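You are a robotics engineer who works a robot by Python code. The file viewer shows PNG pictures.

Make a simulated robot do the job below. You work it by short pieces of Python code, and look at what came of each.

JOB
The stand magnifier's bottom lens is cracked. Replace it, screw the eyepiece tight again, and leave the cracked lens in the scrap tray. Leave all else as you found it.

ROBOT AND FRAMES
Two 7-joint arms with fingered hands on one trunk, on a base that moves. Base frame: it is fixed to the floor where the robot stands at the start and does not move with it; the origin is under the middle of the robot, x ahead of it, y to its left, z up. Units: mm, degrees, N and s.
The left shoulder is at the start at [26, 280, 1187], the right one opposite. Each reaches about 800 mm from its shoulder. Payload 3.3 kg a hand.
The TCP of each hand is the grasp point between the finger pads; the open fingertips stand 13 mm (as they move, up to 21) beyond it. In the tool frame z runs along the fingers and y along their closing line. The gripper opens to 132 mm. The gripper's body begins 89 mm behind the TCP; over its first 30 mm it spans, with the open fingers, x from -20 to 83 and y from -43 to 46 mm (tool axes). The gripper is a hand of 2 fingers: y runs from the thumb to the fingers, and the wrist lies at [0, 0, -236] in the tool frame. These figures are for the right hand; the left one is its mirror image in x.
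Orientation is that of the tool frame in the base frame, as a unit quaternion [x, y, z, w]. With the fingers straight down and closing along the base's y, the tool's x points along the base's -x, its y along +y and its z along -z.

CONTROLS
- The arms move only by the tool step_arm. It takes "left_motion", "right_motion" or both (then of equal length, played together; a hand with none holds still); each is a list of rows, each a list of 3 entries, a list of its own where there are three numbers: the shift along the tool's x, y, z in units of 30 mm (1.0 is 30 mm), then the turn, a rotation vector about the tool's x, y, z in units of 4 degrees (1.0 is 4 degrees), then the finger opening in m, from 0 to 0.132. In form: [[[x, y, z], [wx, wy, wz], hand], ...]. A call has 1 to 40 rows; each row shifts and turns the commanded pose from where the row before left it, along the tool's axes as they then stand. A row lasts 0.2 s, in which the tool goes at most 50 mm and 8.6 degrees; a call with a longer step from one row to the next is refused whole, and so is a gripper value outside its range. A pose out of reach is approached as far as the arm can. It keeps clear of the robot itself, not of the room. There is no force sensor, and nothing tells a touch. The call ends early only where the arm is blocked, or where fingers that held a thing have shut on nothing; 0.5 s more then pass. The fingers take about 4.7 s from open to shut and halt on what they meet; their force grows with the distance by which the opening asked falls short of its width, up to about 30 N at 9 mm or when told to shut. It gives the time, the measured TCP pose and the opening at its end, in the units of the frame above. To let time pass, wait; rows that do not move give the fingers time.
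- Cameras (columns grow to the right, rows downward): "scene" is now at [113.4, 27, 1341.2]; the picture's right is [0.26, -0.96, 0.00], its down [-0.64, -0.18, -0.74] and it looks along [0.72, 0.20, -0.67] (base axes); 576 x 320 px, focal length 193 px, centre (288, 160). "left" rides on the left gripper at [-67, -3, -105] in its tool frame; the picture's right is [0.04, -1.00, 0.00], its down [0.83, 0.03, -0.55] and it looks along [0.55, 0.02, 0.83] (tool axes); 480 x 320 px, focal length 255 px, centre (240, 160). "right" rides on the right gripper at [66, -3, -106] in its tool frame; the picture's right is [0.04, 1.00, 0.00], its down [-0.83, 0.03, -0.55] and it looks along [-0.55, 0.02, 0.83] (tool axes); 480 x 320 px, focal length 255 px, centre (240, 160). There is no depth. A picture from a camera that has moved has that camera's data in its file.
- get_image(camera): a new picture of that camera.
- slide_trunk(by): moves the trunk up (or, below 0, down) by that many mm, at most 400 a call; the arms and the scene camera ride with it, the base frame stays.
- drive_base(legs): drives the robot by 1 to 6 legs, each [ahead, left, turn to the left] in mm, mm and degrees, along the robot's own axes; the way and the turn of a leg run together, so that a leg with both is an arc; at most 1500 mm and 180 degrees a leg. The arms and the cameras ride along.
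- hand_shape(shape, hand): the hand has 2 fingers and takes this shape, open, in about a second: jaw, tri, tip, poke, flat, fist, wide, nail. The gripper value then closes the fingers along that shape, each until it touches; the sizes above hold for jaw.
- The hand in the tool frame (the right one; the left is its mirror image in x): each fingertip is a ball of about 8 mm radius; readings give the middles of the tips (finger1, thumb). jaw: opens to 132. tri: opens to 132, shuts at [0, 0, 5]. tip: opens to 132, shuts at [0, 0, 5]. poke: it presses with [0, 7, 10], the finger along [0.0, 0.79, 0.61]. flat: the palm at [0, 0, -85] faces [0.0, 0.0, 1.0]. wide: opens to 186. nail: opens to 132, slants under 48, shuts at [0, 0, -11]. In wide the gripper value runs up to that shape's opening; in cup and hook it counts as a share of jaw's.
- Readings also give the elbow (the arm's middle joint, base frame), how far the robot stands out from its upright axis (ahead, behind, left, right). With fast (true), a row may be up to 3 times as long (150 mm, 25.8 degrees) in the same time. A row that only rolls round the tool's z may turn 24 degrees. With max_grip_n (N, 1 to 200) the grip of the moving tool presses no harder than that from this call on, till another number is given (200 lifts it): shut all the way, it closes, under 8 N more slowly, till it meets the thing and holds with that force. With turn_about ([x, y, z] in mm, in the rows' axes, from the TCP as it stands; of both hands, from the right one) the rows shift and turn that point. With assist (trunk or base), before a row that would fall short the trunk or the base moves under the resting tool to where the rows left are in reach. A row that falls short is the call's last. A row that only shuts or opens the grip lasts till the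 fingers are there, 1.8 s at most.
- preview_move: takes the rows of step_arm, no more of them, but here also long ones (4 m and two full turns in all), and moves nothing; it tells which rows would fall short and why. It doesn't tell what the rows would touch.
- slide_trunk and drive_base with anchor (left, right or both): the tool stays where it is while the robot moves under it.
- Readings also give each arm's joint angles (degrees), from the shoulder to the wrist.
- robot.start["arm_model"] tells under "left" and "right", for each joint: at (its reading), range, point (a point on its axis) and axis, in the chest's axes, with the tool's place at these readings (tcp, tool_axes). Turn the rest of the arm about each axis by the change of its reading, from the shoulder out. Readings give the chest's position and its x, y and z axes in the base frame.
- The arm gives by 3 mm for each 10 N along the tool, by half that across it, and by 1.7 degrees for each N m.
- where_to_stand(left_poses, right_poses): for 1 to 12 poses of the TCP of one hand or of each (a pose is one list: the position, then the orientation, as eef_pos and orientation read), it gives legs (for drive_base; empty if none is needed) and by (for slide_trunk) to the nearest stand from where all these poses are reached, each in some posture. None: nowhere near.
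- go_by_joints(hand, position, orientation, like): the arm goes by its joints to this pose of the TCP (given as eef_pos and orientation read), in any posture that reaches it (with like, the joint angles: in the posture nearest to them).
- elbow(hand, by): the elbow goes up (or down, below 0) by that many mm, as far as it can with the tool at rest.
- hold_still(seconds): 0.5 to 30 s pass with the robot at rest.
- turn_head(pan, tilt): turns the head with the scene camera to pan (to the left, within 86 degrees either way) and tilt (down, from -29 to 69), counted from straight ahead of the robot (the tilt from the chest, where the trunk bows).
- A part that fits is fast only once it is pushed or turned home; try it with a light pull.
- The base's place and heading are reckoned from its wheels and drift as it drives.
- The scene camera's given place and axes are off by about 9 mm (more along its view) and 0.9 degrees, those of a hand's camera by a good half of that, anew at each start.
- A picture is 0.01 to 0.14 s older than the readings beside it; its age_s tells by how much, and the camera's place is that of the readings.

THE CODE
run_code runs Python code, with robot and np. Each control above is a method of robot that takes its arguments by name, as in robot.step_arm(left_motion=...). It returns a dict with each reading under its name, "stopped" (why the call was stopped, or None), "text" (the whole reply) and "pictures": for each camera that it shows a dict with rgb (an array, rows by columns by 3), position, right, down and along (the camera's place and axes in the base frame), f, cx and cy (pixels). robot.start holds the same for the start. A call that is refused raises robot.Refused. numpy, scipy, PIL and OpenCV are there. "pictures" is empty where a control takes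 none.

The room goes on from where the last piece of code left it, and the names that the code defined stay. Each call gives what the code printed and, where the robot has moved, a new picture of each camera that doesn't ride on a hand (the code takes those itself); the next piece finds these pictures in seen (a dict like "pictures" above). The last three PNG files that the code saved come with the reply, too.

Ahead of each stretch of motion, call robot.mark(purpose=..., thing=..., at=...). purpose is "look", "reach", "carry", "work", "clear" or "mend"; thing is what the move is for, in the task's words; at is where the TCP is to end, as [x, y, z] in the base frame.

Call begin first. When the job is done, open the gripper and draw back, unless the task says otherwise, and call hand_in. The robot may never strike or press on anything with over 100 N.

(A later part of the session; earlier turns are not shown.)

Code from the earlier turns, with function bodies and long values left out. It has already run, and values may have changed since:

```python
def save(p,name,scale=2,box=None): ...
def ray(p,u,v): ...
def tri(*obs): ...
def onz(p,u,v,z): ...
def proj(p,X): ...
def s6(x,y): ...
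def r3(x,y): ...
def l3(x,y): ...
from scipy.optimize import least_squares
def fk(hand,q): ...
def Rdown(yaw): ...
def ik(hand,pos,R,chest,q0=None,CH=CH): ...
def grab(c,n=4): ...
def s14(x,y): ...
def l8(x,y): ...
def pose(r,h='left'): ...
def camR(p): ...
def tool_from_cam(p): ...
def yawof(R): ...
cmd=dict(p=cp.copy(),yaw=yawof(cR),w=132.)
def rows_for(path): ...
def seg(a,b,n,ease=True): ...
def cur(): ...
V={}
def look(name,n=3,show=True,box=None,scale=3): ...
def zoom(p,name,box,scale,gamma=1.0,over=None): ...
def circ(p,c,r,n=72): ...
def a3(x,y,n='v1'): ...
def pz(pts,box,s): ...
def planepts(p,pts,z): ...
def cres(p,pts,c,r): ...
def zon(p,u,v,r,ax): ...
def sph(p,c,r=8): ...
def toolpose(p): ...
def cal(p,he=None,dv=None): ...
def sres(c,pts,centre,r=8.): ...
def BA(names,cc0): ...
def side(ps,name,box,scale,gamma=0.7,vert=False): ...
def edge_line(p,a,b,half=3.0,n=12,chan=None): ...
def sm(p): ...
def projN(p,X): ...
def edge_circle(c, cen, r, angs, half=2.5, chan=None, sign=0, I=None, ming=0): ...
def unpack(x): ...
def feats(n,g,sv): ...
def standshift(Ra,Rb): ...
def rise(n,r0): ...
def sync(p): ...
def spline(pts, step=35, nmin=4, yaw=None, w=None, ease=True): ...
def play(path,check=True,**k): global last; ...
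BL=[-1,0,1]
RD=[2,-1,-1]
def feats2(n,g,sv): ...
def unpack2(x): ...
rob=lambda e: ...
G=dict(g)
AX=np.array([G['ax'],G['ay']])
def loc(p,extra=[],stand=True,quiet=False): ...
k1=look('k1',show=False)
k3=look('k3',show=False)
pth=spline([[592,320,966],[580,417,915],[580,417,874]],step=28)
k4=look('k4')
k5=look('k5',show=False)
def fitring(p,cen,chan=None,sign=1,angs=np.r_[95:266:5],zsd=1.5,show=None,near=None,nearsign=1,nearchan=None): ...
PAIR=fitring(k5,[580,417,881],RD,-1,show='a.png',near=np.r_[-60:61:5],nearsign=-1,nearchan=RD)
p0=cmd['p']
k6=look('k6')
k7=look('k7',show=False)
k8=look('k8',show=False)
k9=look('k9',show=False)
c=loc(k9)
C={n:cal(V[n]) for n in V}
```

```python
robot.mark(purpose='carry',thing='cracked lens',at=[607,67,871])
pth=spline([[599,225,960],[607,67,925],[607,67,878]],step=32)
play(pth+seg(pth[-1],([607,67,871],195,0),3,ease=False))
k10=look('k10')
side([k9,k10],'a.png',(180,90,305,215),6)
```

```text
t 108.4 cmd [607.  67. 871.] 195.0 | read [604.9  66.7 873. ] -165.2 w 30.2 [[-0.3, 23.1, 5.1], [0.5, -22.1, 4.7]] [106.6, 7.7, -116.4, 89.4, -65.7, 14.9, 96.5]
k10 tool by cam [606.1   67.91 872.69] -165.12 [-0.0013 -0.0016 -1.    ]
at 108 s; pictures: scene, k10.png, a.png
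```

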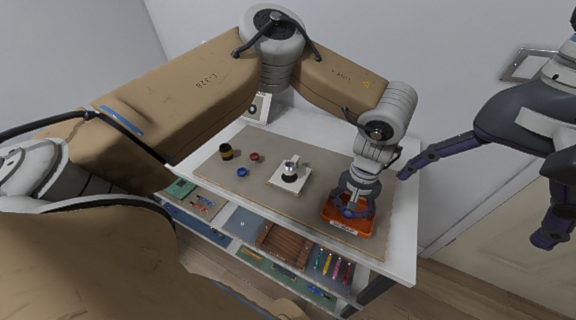

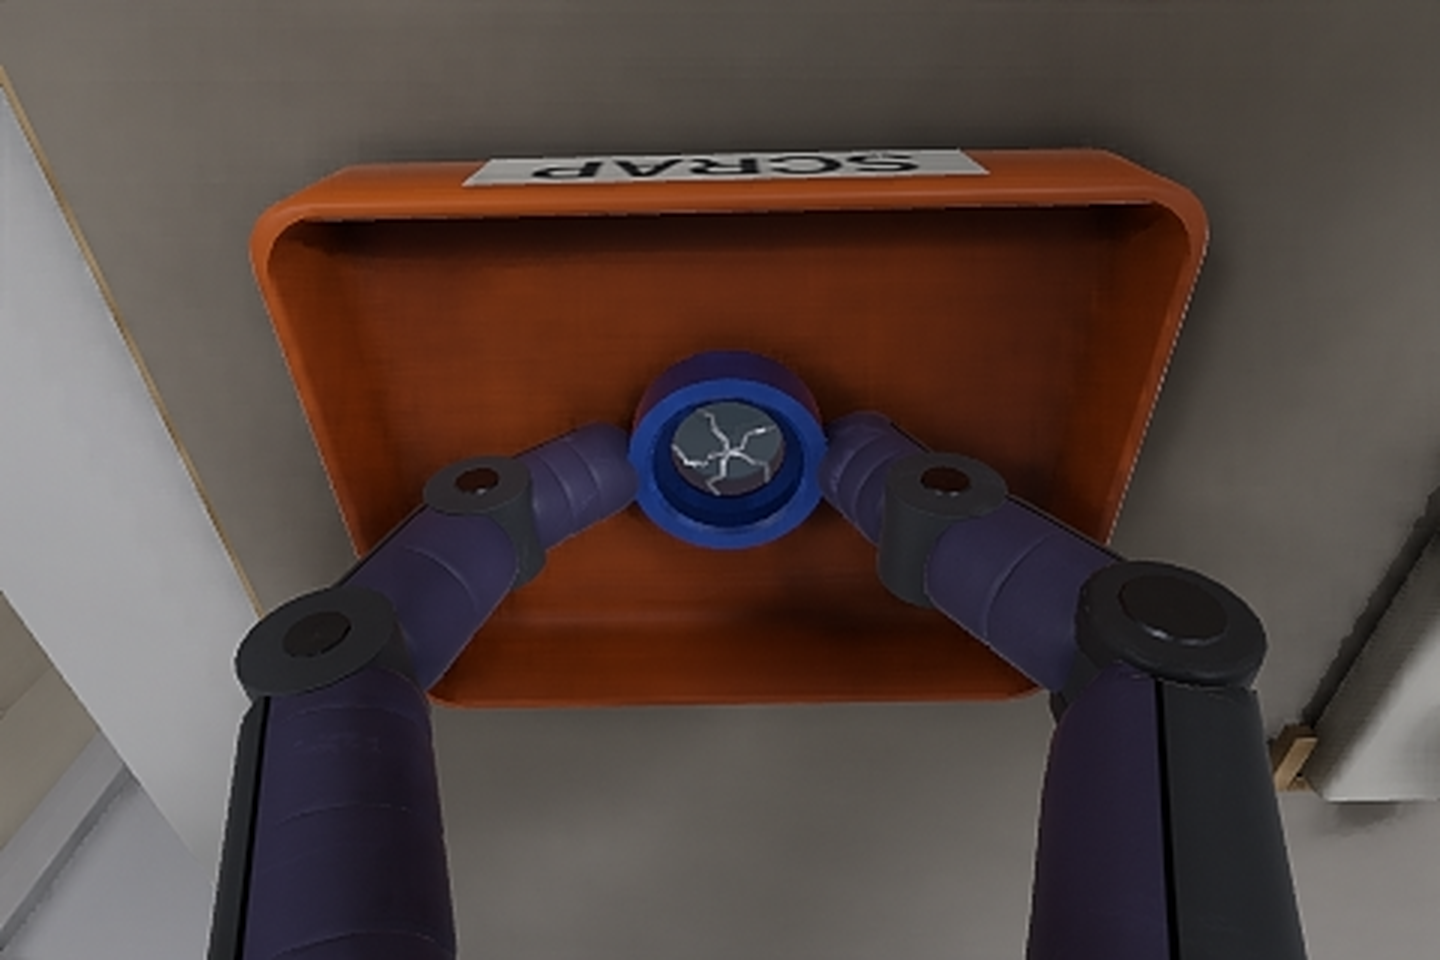

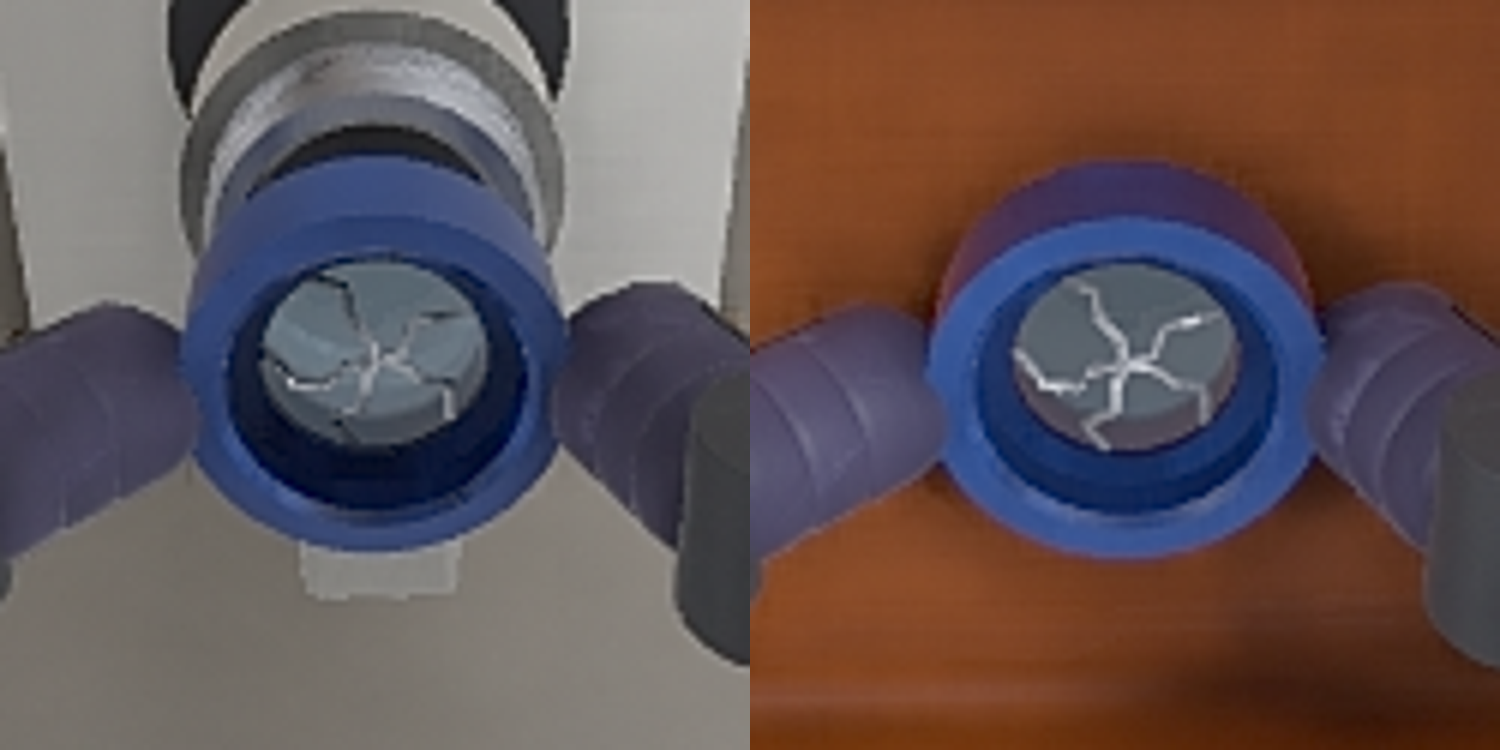

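```python
robot.mark(purpose='clear',thing='cracked lens',at=[606,67,915])
play([(cmd['p'].copy(),195,44)])
k11=look('k11',show=False);sync(k11)
robot.mark(purpose='reach',thing='new lens',at=[511.7,403.9,890])
p0=cmd['p']
play(spline([[p0[0],p0[1],925],[570,200,955],[535,320,950],[511.7,403.9,915],[511.7,403.9,890]],step=42))
n0=look('n0');sync(n0)
NEW=fitring(n0,[511.7,403.9,869.6],BL,-1,show='a.png',near=np.r_[-60:61:5],nearsign=-1,nearchan=BL,zsd=.8)
```

```text
t 109.3 cmd [607.  67. 871.] 195 | read [604.6  67.3 872.1] -165.2 w 44.8 [[-1.1, 29.9, 5.4], [-0.2, -31.4, 5.5]] [106.4, 7.8, -116.5, 89.5, -65.6, 14.7, 96.5]
k11 tool by cam [606.89  66.88 871.19] -165.09 [ 0.0006 -0.0031 -1.    ]
sync by [-1.3  0.1  0.6]
t 112.5 cmd [511.7 403.9 890. ] 195.0 | read [512.4 405.5 887. ] -165.2 w 44.8 [[-1.1, 29.9, 5.4], [-0.2, -31.4, 5.5]] [125.9, 70.2, -132.8, 111.4, -76.5, 6.6, 52.7]
n0 tool by cam [514.22 405.62 887.69] -165.12 [-0.0011 -0.0023 -1.    ]
sync by [ 1.6  1.7 -2.7]
ring top [510.64 404.44 871.03] in tool [-2.82  0.36 16.32] 35 25
at 113 s; pictures: scene, n0.png, a.png
```

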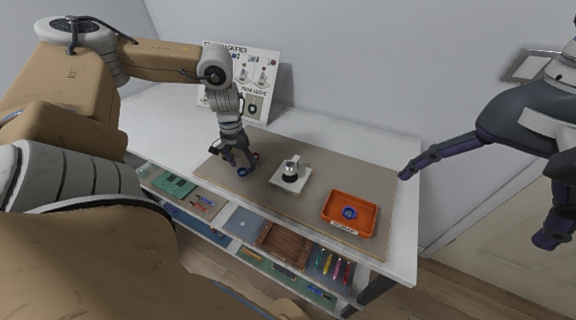

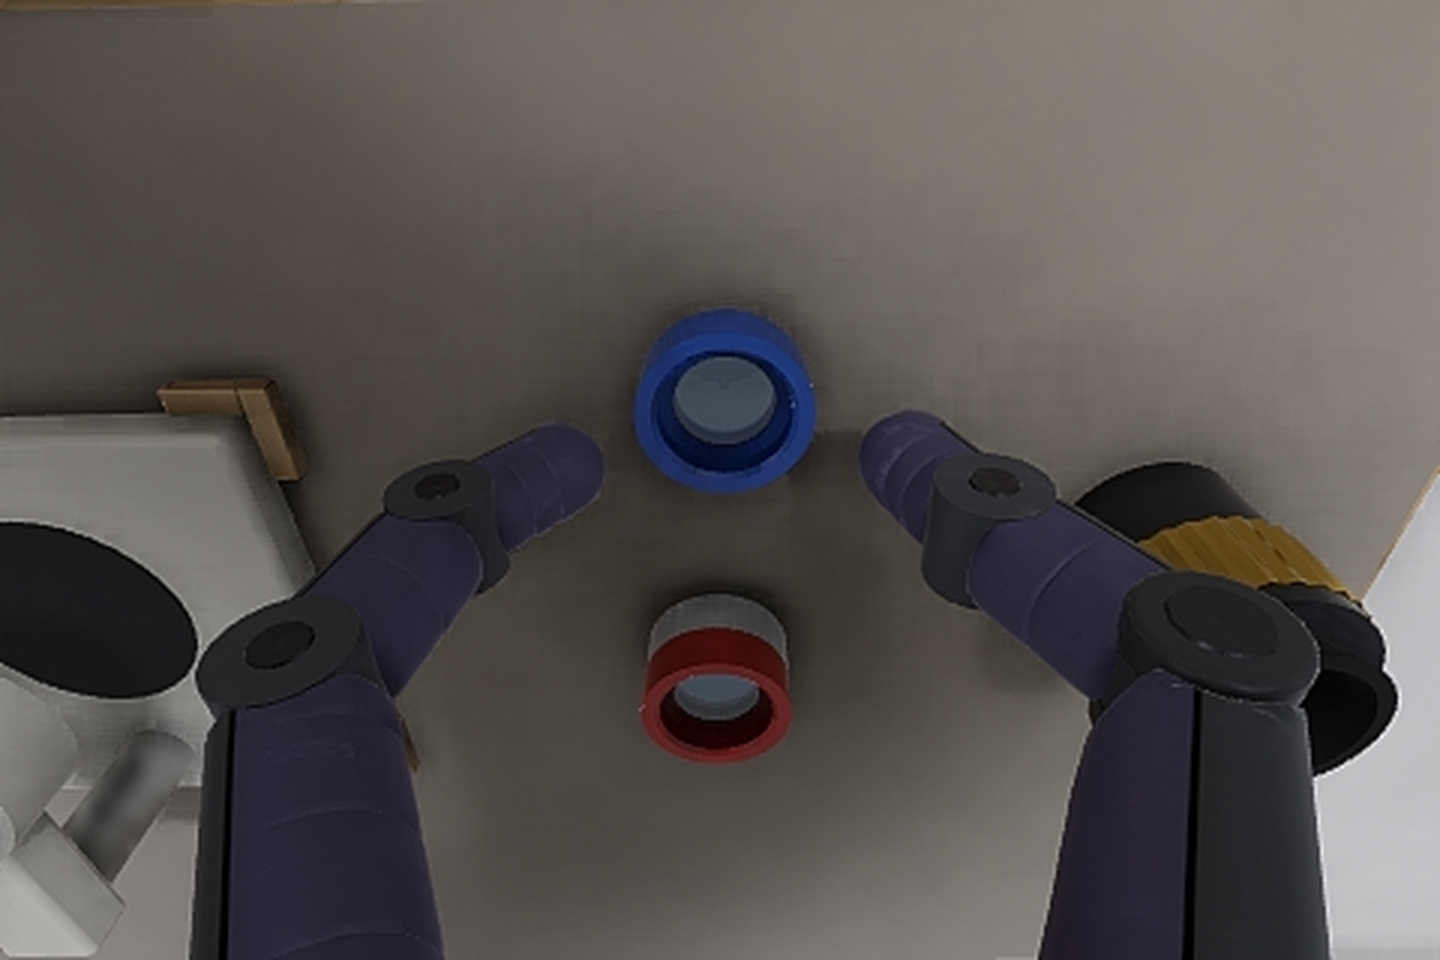

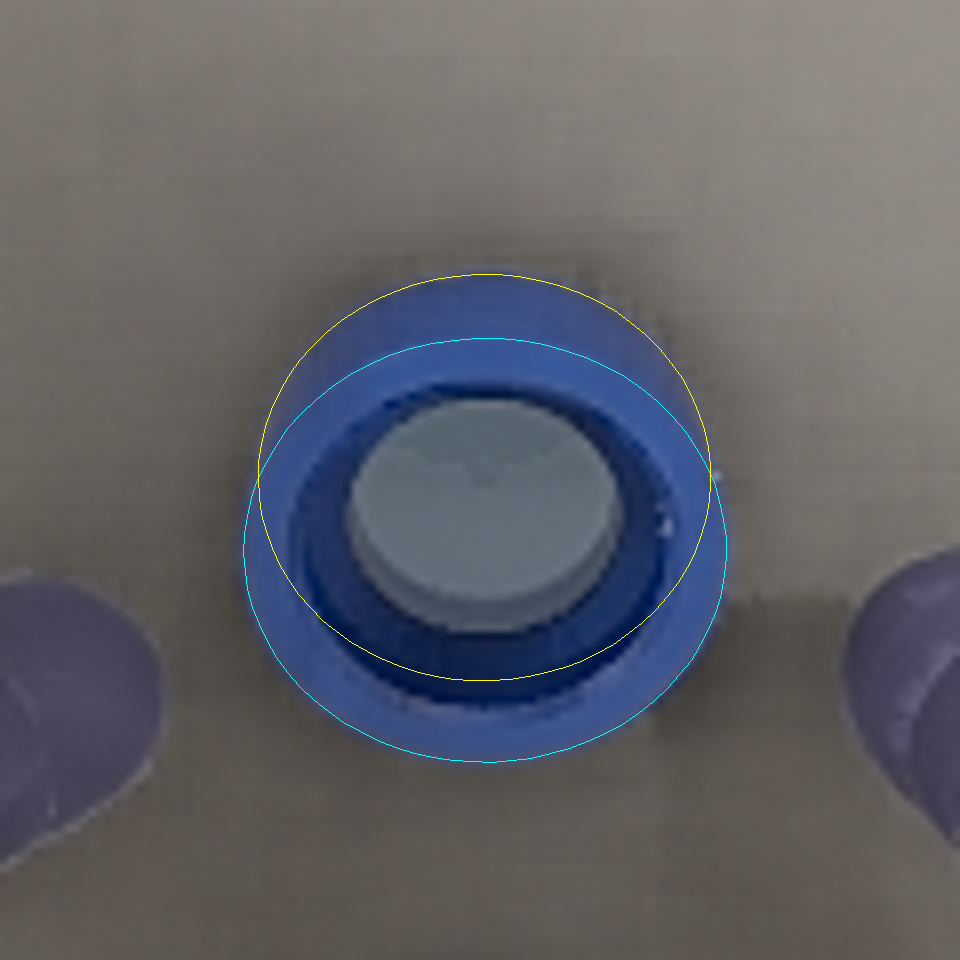

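```python
robot.mark(purpose='reach',thing='new lens',at=[511.1,404.5,869.8])
play(seg(cur(),([511.1,404.5,869.8],195,44),4))
n1=look('n1',show=False);sync(n1)
kw=dict(near=np.r_[-60:61:5],nearsign=-1,nearchan=BL,zsd=.5)
NEW=fitring(n1,[511.3,404.2,869.8],BL,-1,**kw)
print('old lens was:');fitring(k7,[*AX,937.3],BL,-1,**kw)
side([k7,n1],'a.png',(180,90,305,215),6)
```

```text
t 113.7 cmd [511.1 404.5 869.8] 195.0 | read [509.5 403.8 870.8] -165.2 w 44.8 [[-1.1, 29.9, 5.4], [-0.2, -31.4, 5.5]] [123.2, 70.6, -133.2, 111.9, -74.1, 4.5, 53.1]
n1 tool by cam [509.95 403.37 871.09] -165.13 [-0.0008 -0.0038 -1.    ]
sync by [-1.4 -0.9  1.1]
ring top [510.37 404.11 870.12] in tool [ 0.76 -0.35  0.83] 35 25
old lens was:
ring top [597.18 270.45 937.06] in tool [-1.46  0.46  0.43] 35 25
at 114 s; pictures: scene, a.png
```

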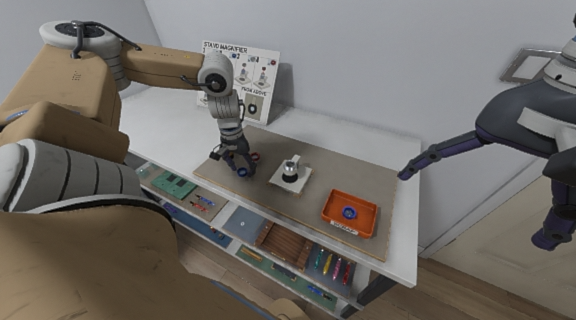

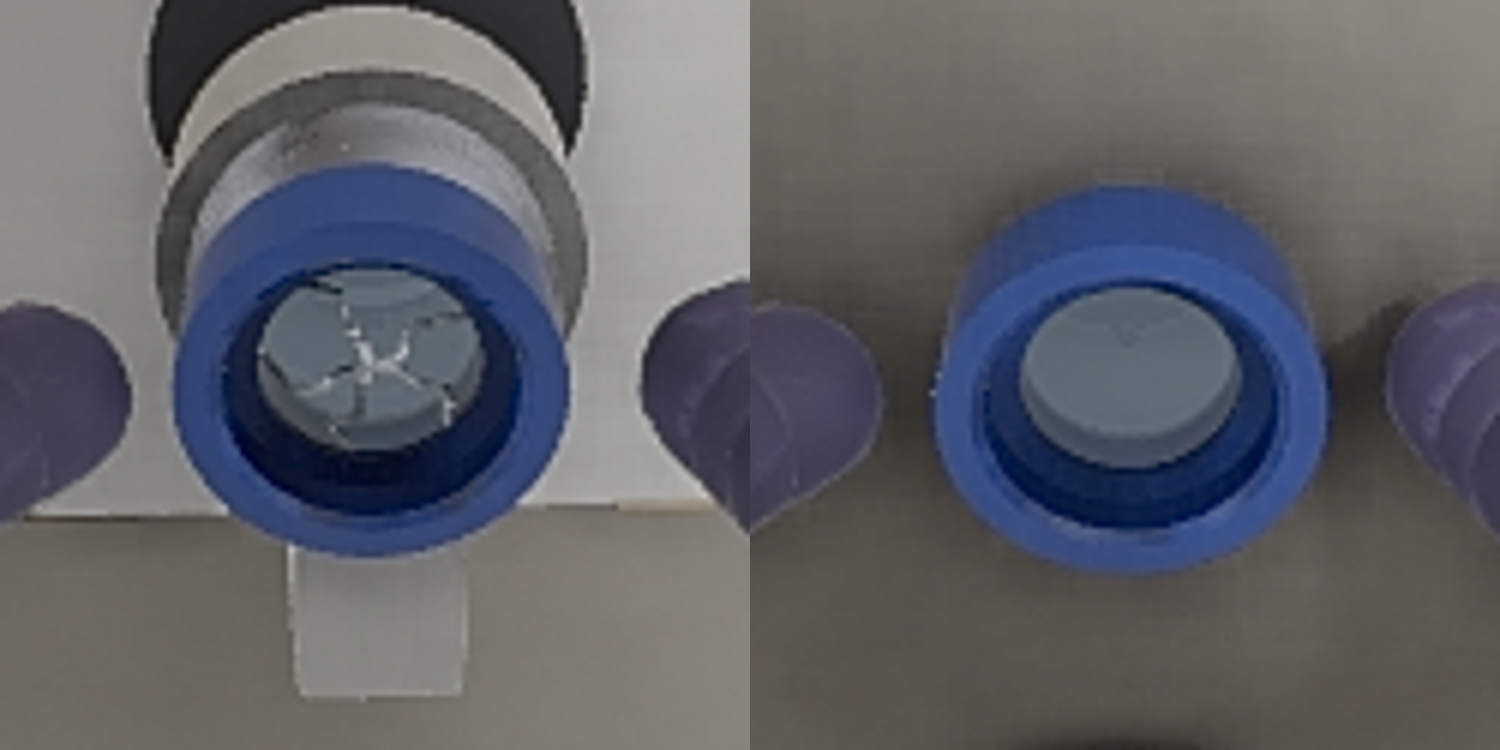

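```python
play([(cmd['p'].copy(),195,0)],max_grip_n=10)
n2=look('n2',show=False)
NEW=fitring(n2,NEW,BL,-1,**kw);c=cal(n2);inT=c['R'].T@(NEW-c['t'])
tgt=np.r_[AX,937.3]-Rdown(195)@inT;print('seat at',tgt)
robot.mark(purpose='carry',thing='new lens',at=[float(v) for v in tgt.round(1)])
p0=cmd['p']
play(spline([[p0[0],p0[1],905],[555,340,962],[tgt[0],tgt[1],970],[tgt[0],tgt[1],952]],step=30))
n3=look('n3',show=False);c=loc(n3);sync(n3)
X=fitring(n3,c['t']+c['R']@inT,BL,-1,**kw);print('off axis',(X[:2]-AX).round(2))
side([k9,n3],'a.png',(180,55,305,215),6)
```

```text
t 115.2 cmd [509.7 403.6 870.9] 195 | read [509.6 403.8 870.8] -165.2 w 30.2 [[-0.6, 22.8, 4.4], [1.0, -22.6, 4.4]] [123.2, 70.6, -133.2, 111.9, -74.1, 4.4, 53.1]
n2 tool by cam [509.98 403.35 871.1 ] -165.14 [-0.0006 -0.0038 -1.    ]
ring top [511.23 403.48 870.07] in tool [1.37 0.45 0.88] 32 25
seat at [595.55830214 270.57094256 938.18216946]
t 117.5 cmd [595.6 270.6 952. ] 195.0 | read [599.4 270.5 953.3] -165.2 w 29.8 [[-0.6, 22.8, 4.4], [-0.1, -22.2, 4.7]] [124.5, 40.1, -124.5, 102.6, -72.9, 21.3, 73.2]
n3 tool by cam [598.88 271.1  954.43] -165.07 [ 0.0005 -0.0003 -1.    ]
loc [598.85 270.03 953.88] dv [-0.29 -0.77  0.01 -0.02  0.03  0.  ] [35, 23] tool z [-0.0011 -0.0026 -1.    ]
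sync by [ 3.3 -0.5  1.9]
ring top [600.31 269.87 952.75] in tool [1.37 0.53 1.13] 31 24
off axis [ 3.31 -0.62]
at 118 s; pictures: scene, a.png
```

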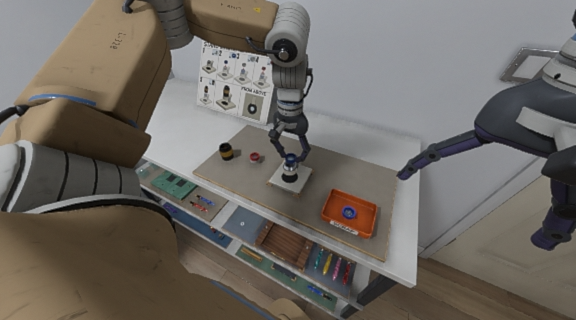

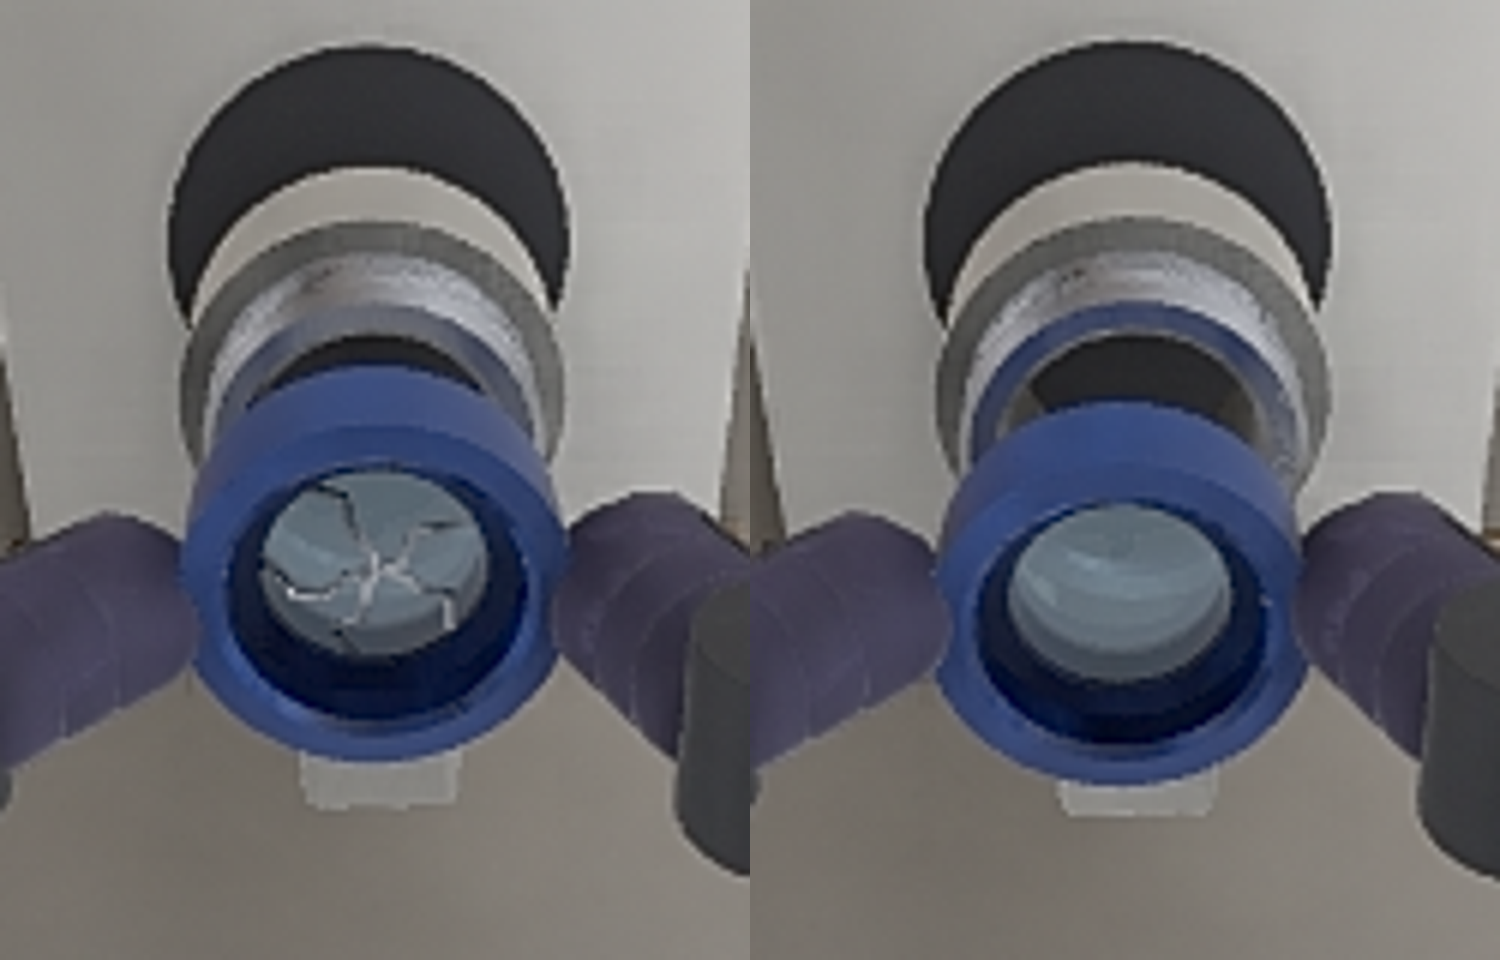

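```python
d=AX-X[:2]
P1=(cmd['p']+[d[0],d[1],-4],195,0)
play(seg(cur(),P1,2,ease=False)+seg(P1,(P1[0]+[0,0,-3.5],195,0),2,ease=False))
n4=look('n4',show=False);c=loc(n4);sync(n4)
X=fitring(n4,c['t']+c['R']@inT,BL,-1,show='b.png',**kw);print('off axis',(X[:2]-AX).round(2))
zoom(c,'a.png',(180,55,305,215),7,.7,[(circ(c,[*AX,926],13.5),'cyan'),(circ(c,[*AX,926],17.5),'cyan'),(circ(c,[*AX,G['zh']],G['rh']),'cyan')])
```

```text
t 118.6 cmd [595.5 270.6 946.4] 195.0 | read [593.3 271.1 945. ] -165.2 w 29.8 [[-0.6, 22.8, 4.4], [-0.1, -22.2, 4.7]] [123.4, 40.9, -124.4, 104.0, -72.2, 19.7, 74.0]
n4 tool by cam [595.21 271.11 945.25] -165.07 [ 0.0008 -0.0002 -1.    ]
loc [594.83 270.18 945.29] dv [ 0.57 -0.92  0.17 -0.02 -0.02 -0.  ] [35, 23] tool z [ 0.     -0.0026 -1.    ]
sync by [-0.7 -0.5 -1.1]
ring top [596.14 269.99 944.34] in tool [1.22 0.51 0.96] 31 25
off axis [-0.86 -0.49]
at 119 s; pictures: scene, b.png, a.png
```

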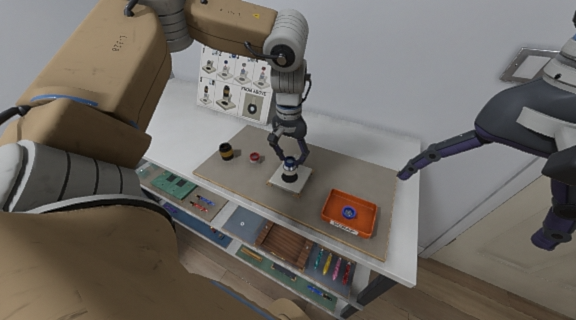

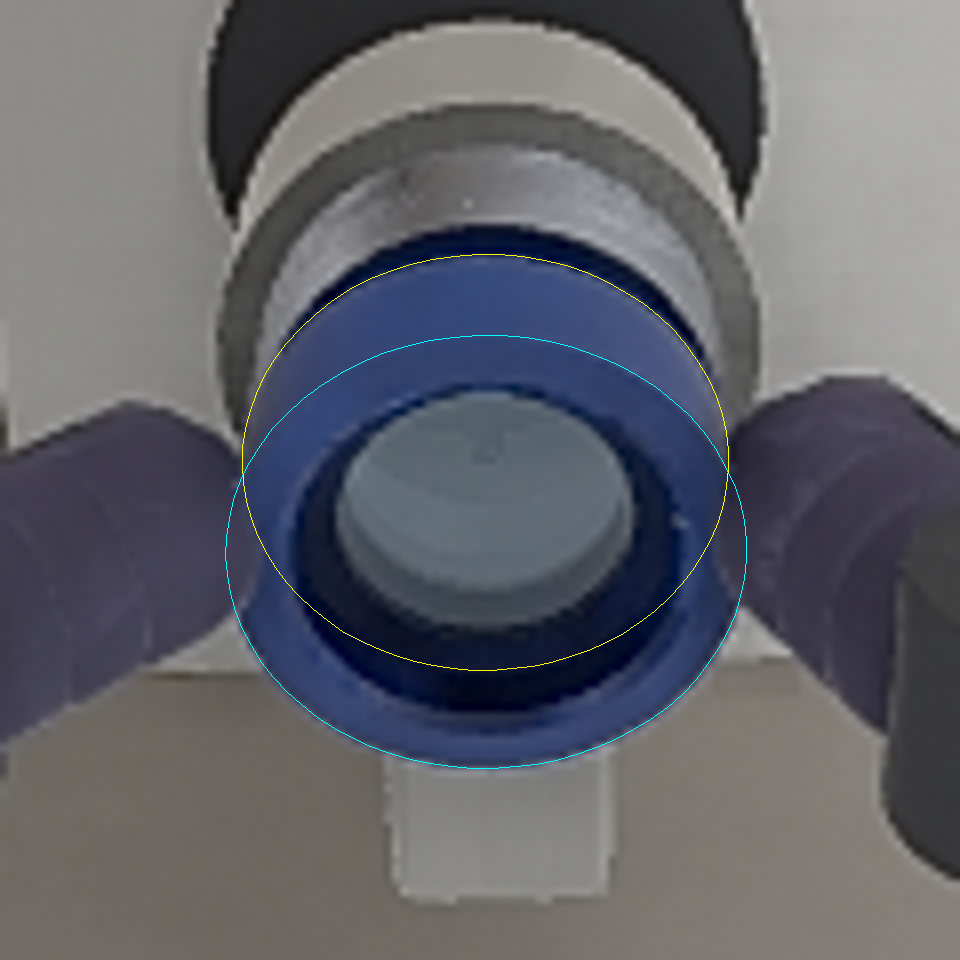

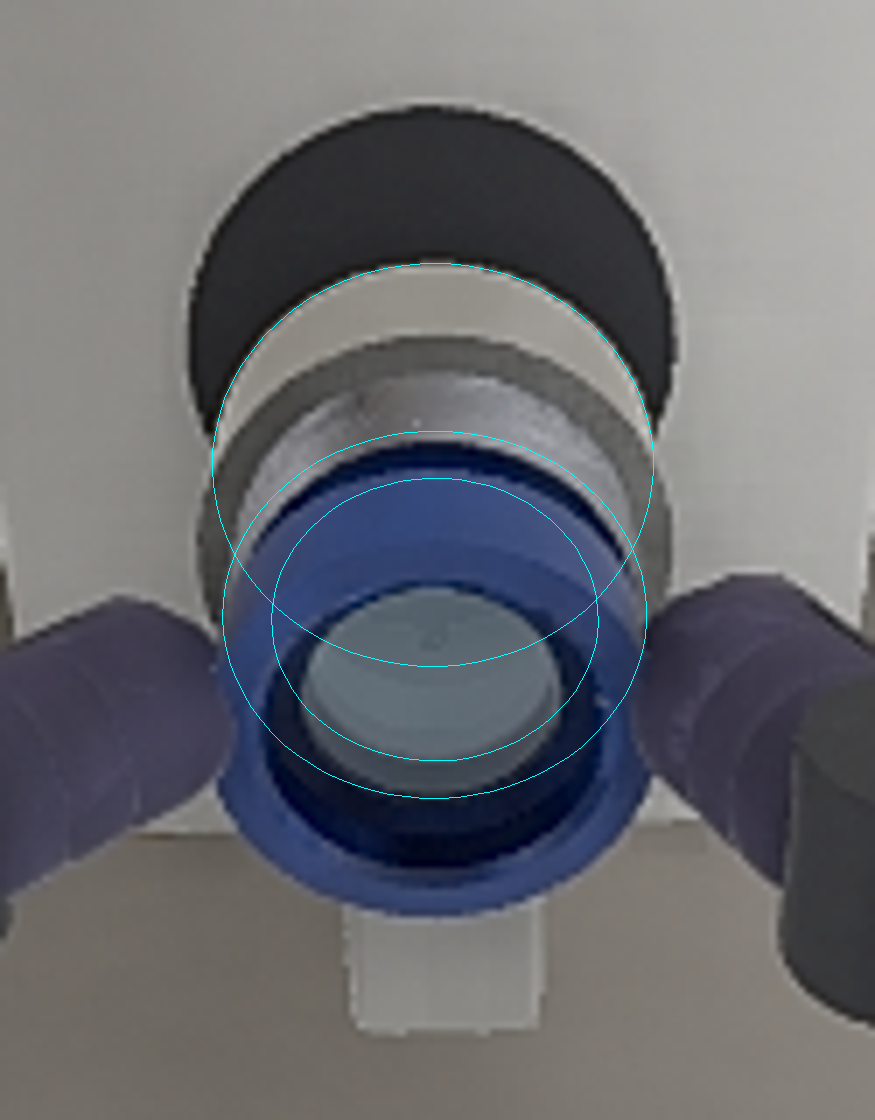

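```python
robot.mark(purpose='work',thing='new lens',at=[595.6,270.6,937])
P1=(cmd['p']+[0.7,0.4,-1.5],195,0)
play([P1]+seg(P1,([P1[0][0],P1[0][1],936.8],195,0),4,ease=False))
n5=look('n5',show=False);c=loc(n5)
X=fitring(n5,c['t']+c['R']@inT,BL,-1,**kw);print('off axis',(X[:2]-AX).round(2))
side([k8,n5],'a.png',(180,55,305,215),6)
```

```text
t 120.1 cmd [595.5 270.6 936.8] 195.0 | read [592.7 270.6 937.1] -165.2 w 29.8 [[0.4, 23.2, 3.7], [-0.1, -22.2, 4.7]] [122.4, 41.2, -124.5, 104.3, -71.5, 18.6, 74.3]
n5 tool by cam [595.55 270.45 938.92] -165.09 [-0.0007 -0.0024 -1.    ]
loc [594.3  270.31 937.88] dv [ 0.18 -0.22 -0.13  0.02 -0.03 -0.  ] [35, 23] tool z [-0.0006 -0.0029 -1.    ]
ring top [596.49 270.46 937.06] in tool [2.16 0.41 0.82] 33 21
off axis [-0.51 -0.03]
at 120 s; pictures: scene, a.png
```

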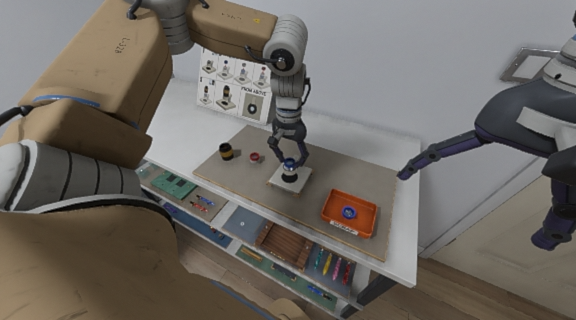

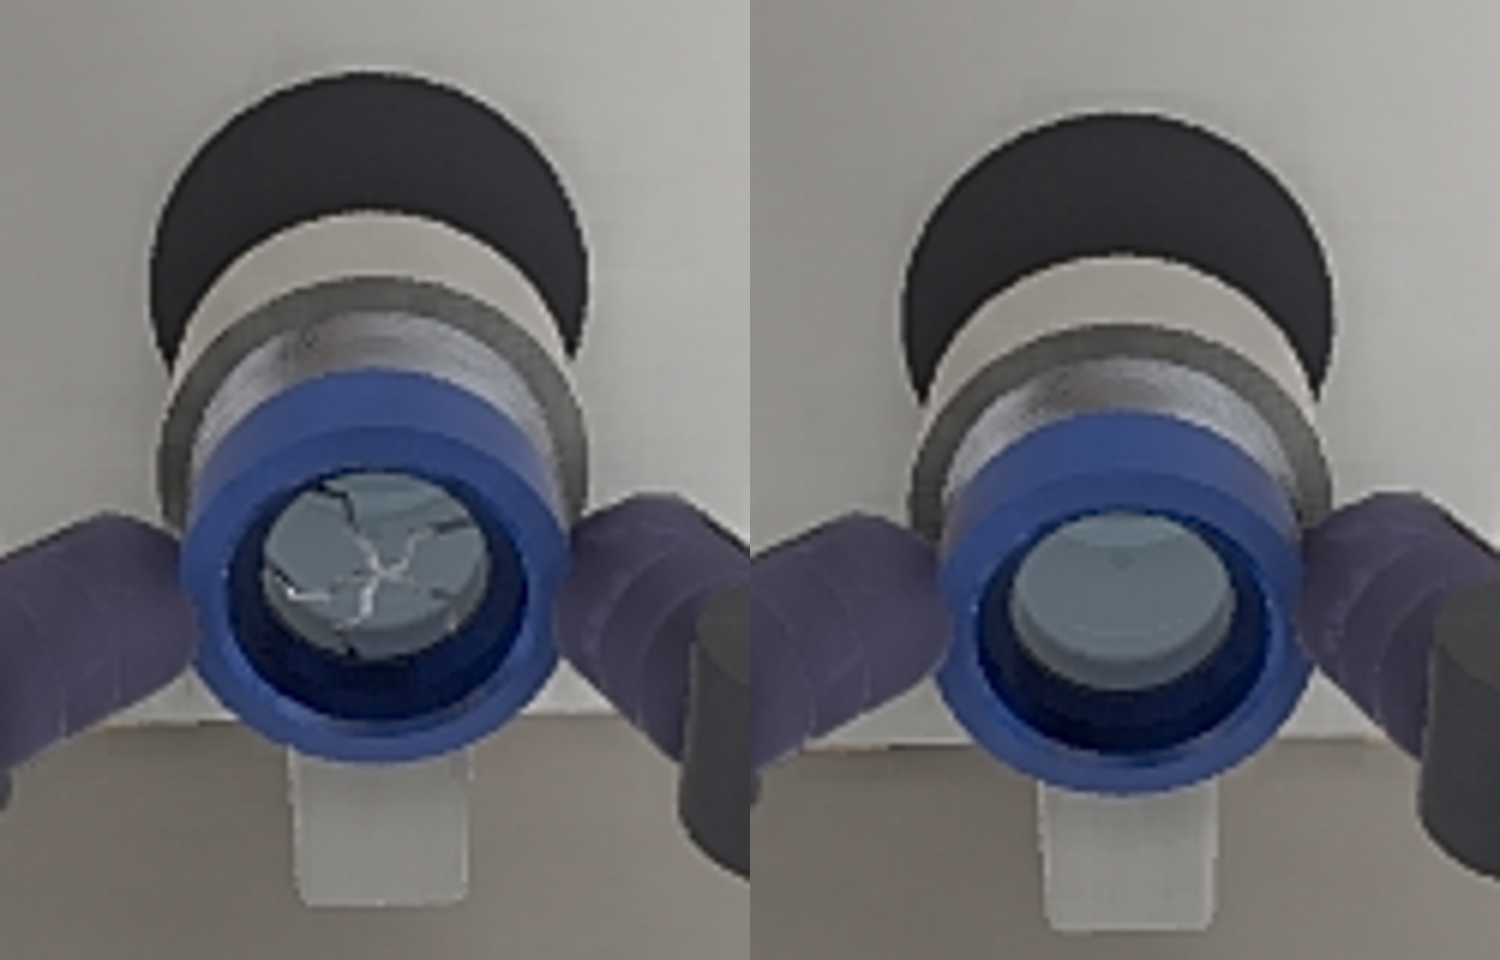

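```python
robot.mark(purpose='clear',thing='new lens',at=[595,270.5,965])
play([(cmd['p'].copy(),195,44)])
n6=look('n6',show=False);c=loc(n6);sync(n6)
X=fitring(n6,[*AX,937.3],BL,-1,**kw);print('off axis',(X[:2]-AX).round(2))
side([k7,n6],'a.png',(180,55,305,215),6)
assert np.linalg.norm(X-[*AX,937.2])<1.2
robot.mark(purpose='reach',thing='spacer with the red top lens',at=[580.5,418.4,900])
p0=cmd['p']
play(spline([[p0[0],p0[1],968],[590,340,962],[580.5,418.4,925],[580.5,418.4,900]],step=36))
m0=look('m0');sync(m0)
kr=dict(near=np.r_[-60:61:5],nearsign=-1,nearchan=RD,zsd=.5)
PAIR=fitring(m0,PAIR,RD,-1,show='b.png',**kr)
```

```text
t 121.0 cmd [595.5 270.6 936.8] 195 | read [592.2 270.5 936.7] -165.2 w 44.8 [[-0.8, 29.6, 4.9], [0.1, -30.7, 5.0]] [122.3, 41.2, -124.5, 104.4, -71.5, 18.6, 74.3]
n6 tool by cam [595.09 270.19 938.57] -165.11 [-0.0014 -0.0027 -1.    ]
loc [593.84 270.11 937.48] dv [ 0.19 -0.23 -0.15  0.02 -0.02 -0.  ] [35, 23] tool z [-0.0011 -0.0032 -1.    ]
sync by [-1.7 -0.5  0.7]
ring top [596.5  270.48 937.09] in tool [2.67 0.33 0.39] 35 25
off axis [-0.5  -0.01]
t 123.0 cmd [580.5 418.4 900. ] 195.0 | read [579.9 420.1 899. ] -165.2 w 44.8 [[-0.8, 29.6, 4.9], [0.1, -30.7, 5.0]] [122.8, 57.6, -135.1, 91.1, -71.7, 15.8, 44.6]
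m0 tool by cam [580.34 420.47 899.8 ] -165.13 [-0.0009 -0.0028 -1.    ]
sync by [-0.4  1.9 -0.6]
ring top [579.84 418.28 880.89] in tool [-0.73  1.81 18.51] 35 25
at 123 s; pictures: scene, a.png, m0.png, b.png
```

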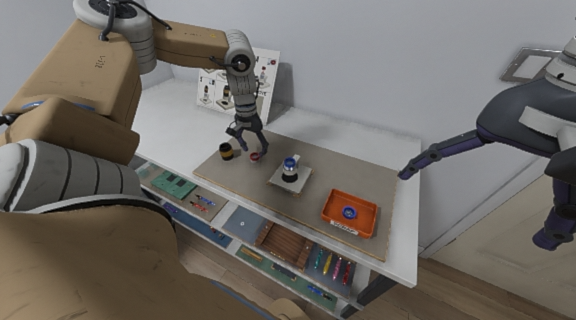

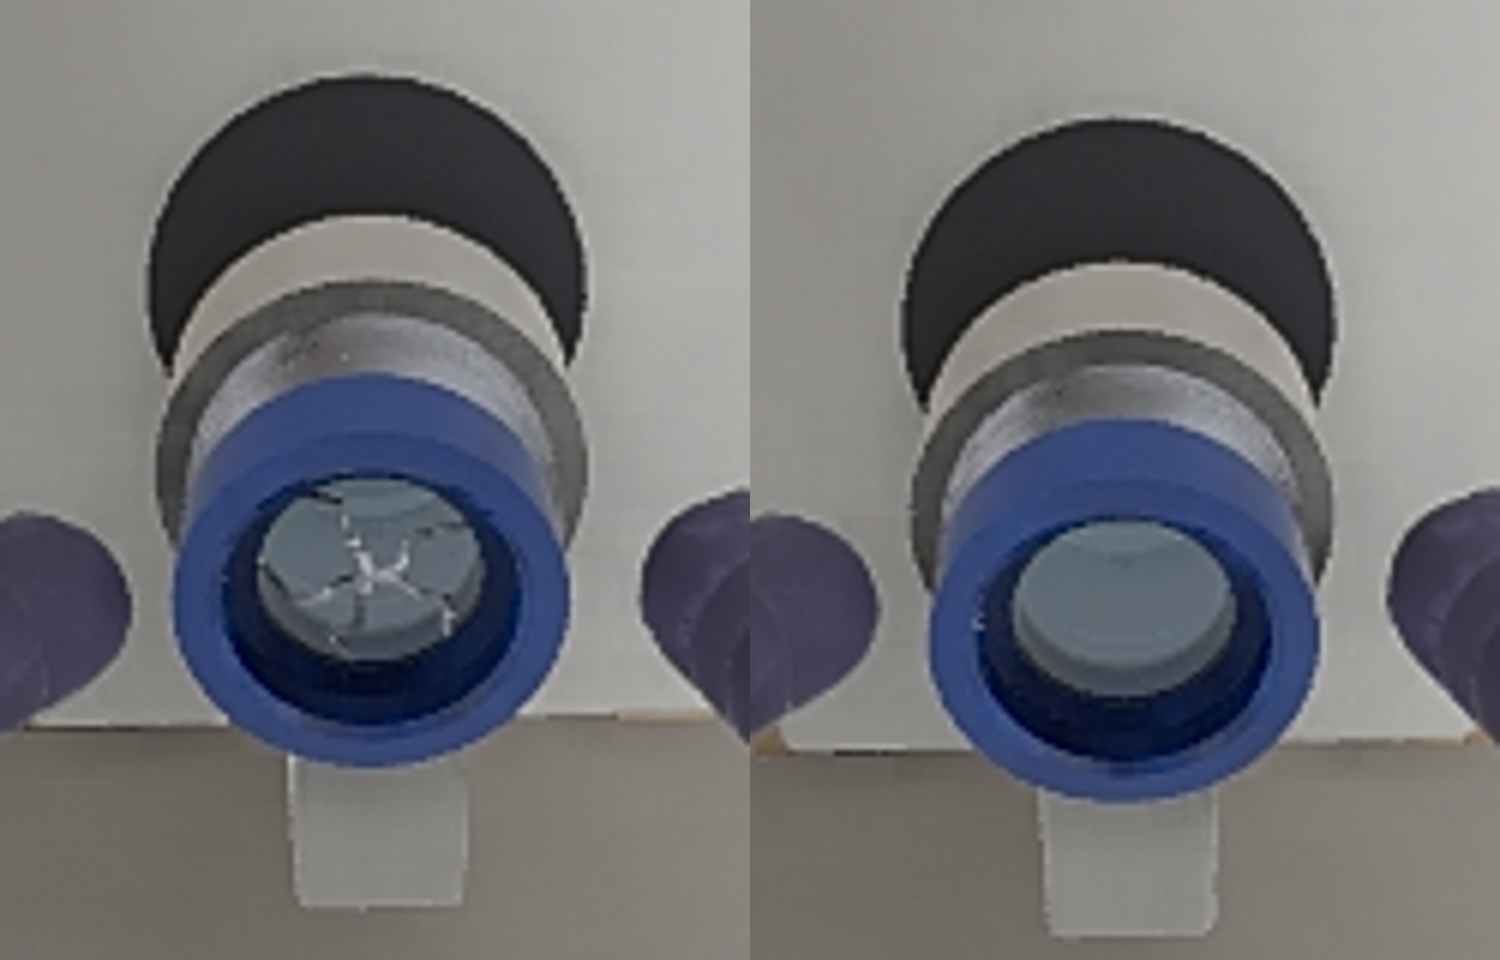

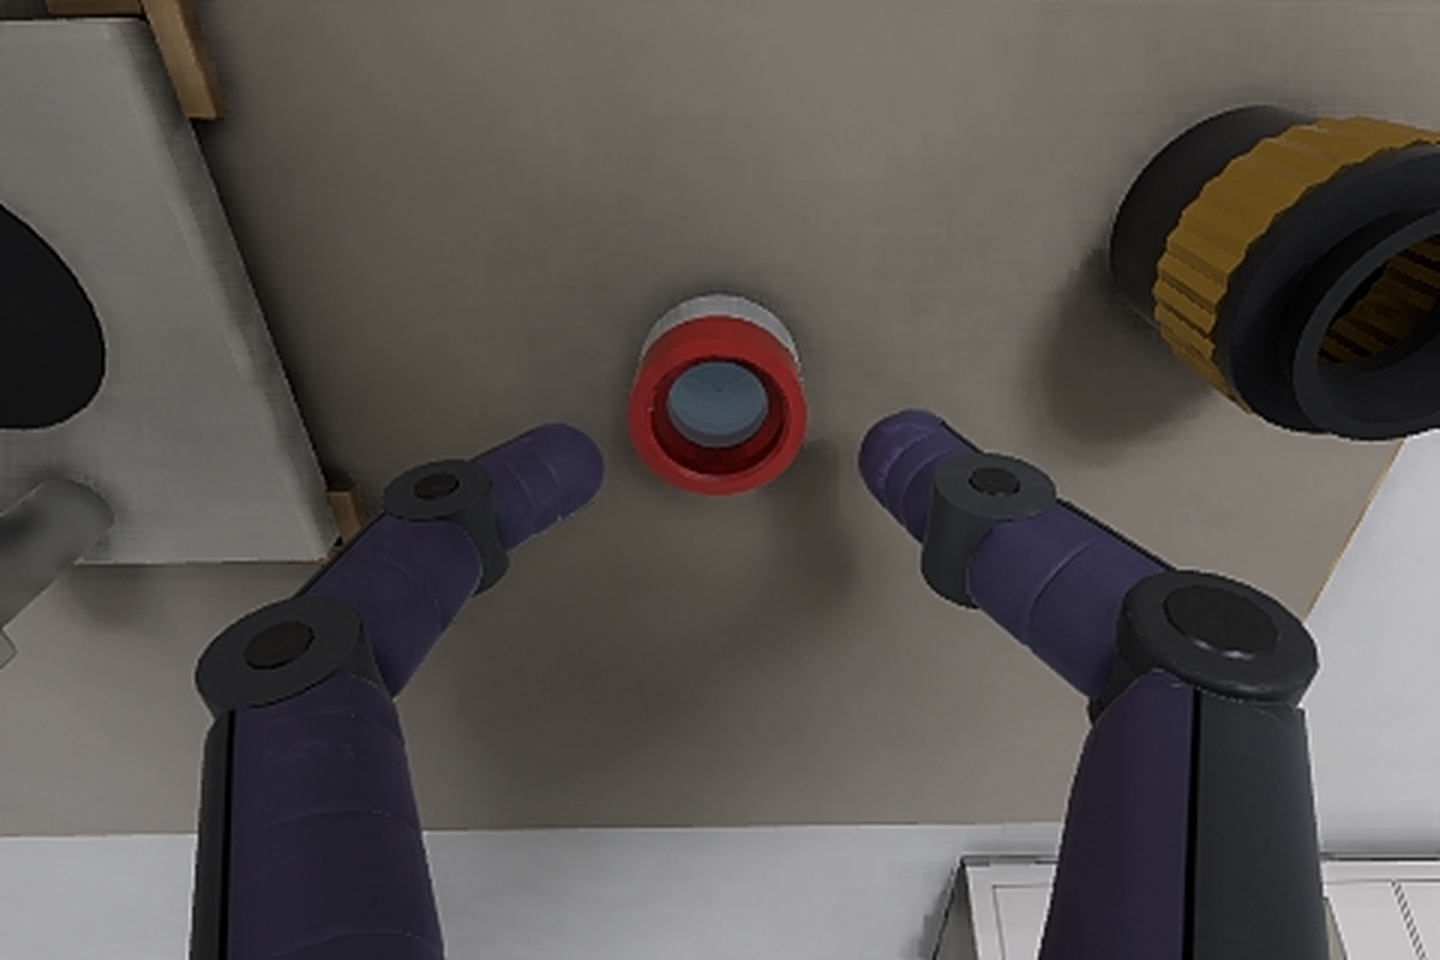

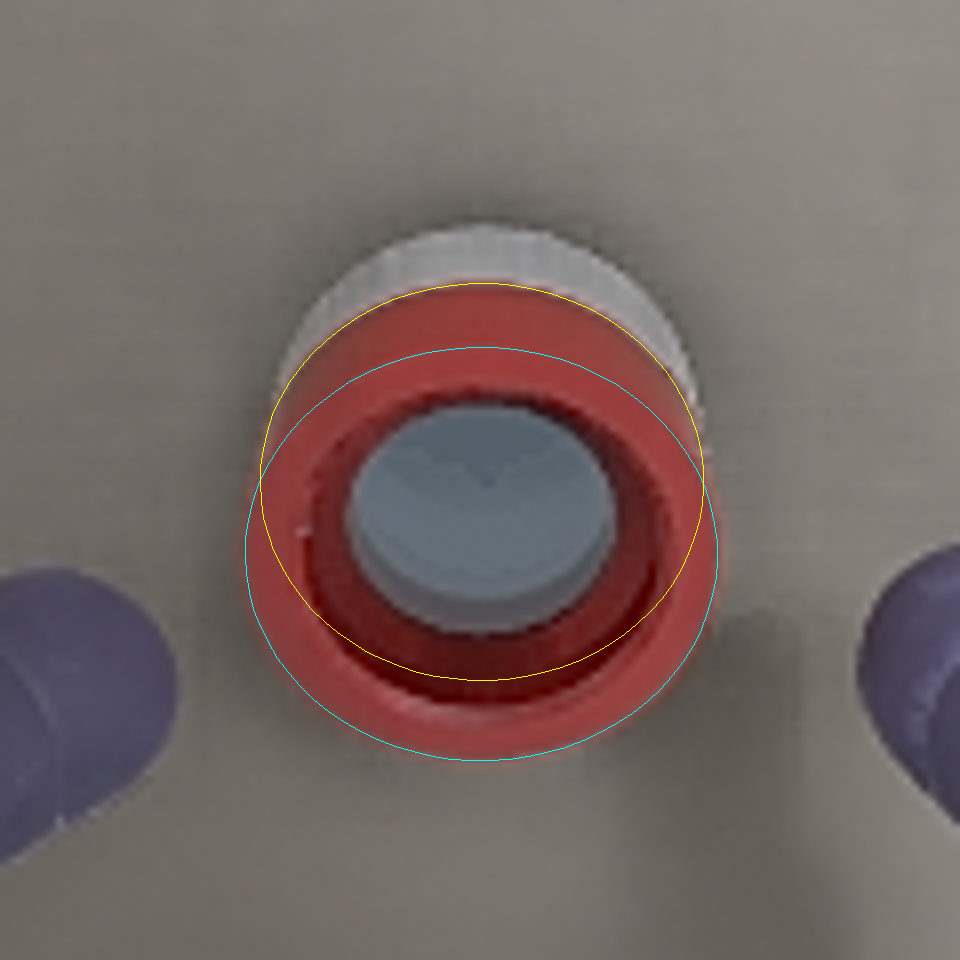

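```python
BLUE=X.copy()
robot.mark(purpose='reach',thing='spacer with the red top lens',at=[580.5,418.6,868.2])
play(spline([[580.6,418.6,885],[580.6,418.6,868.2]],step=12))
m1=look('m1',show=False);sync(m1)
PAIR=fitring(m1,PAIR,RD,-1,**kr);c=cal(m1);inT=c['R'].T@(PAIR-c['t'])
side([k1,m1],'b.png',(180,90,305,215),6)
assert abs(inT[0]+.3)<1.6 and abs(inT[1])<1.6 and abs(inT[2]+12.5)<1.5
play([(cmd['p'].copy(),195,0)],max_grip_n=10)
m2=look('m2',show=False)
PAIR=fitring(m2,PAIR,RD,-1,**kr);c=cal(m2);inT=c['R'].T@(PAIR-c['t'])
tgt=np.r_[BLUE[:2],959.5]-Rdown(195)@inT;print('seat at',tgt)
robot.mark(purpose='carry',thing='spacer with the red top lens',at=[float(v) for v in tgt.round(1)])
p0=cmd['p']
play(spline([[p0[0],p0[1],910],[588,350,970],[tgt[0],tgt[1],979],[tgt[0],tgt[1],961]],step=28))
m3=look('m3',show=False);c=loc(m3);sync(m3)
X=fitring(m3,c['t']+c['R']@inT,RD,-1,**kr);print('off axis',(X[:2]-BLUE[:2]).round(2))
side([k3,m3],'a.png',(180,55,305,215),6)
```

```text
t 124.3 cmd [580.6 418.6 868.2] 195.0 | read [582.4 417.8 867.8] -165.2 w 44.8 [[-0.8, 29.6, 4.9], [0.1, -30.7, 5.0]] [115.3, 58.2, -131.0, 89.9, -69.3, 12.2, 44.5]
m1 tool by cam [583.4  417.93 867.86] -165.16 [-0.0014 -0.0037 -1.    ]
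sync by [ 2.3 -0.7 -0.4]
ring top [581.21 418.55 880.54] in tool [ -1.49  -1.05 -12.71] 35 25
t 125.7 cmd [582.9 417.9 867.8] 195 | read [582.3 417.4 868.3] -165.2 w 30.7 [[0.1, 23.0, 4.8], [0.0, -22.2, 4.2]] [115.3, 58.2, -131.0, 90.0, -69.4, 12.2, 44.6]
m2 tool by cam [583.32 417.64 868.27] -165.15 [-0.0011 -0.0038 -1.    ]
ring top [581.18 416.48 880.77] in tool [ -1.87   0.63 -12.48] 35 25
seat at [598.14657077 271.57332588 947.02194665]
t 128.3 cmd [598.1 271.6 961. ] 195.0 | read [596.4 270.6 962.1] -165.2 w 29.8 [[0.1, 23.0, 4.8], [0.1, -22.1, 4.6]] [125.9, 40.1, -124.7, 102.9, -73.4, 22.4, 73.3]
m3 tool by cam [598.43 271.96 962.52] -165.09 [-0.001  -0.0014 -1.    ]
loc [597.21 270.37 962.22] dv [-0.2  -0.91 -0.09 -0.03  0.02  0.  ] [35, 23] tool z [-0.0015 -0.0033 -1.    ]
sync by [-0.9 -1.2  1.2]
ring top [595.5  269.16 974.51] in tool [ -1.99   0.76 -12.29] 35 25
off axis [-1.01 -1.31]
at 128 s; pictures: scene, b.png, a.png
```

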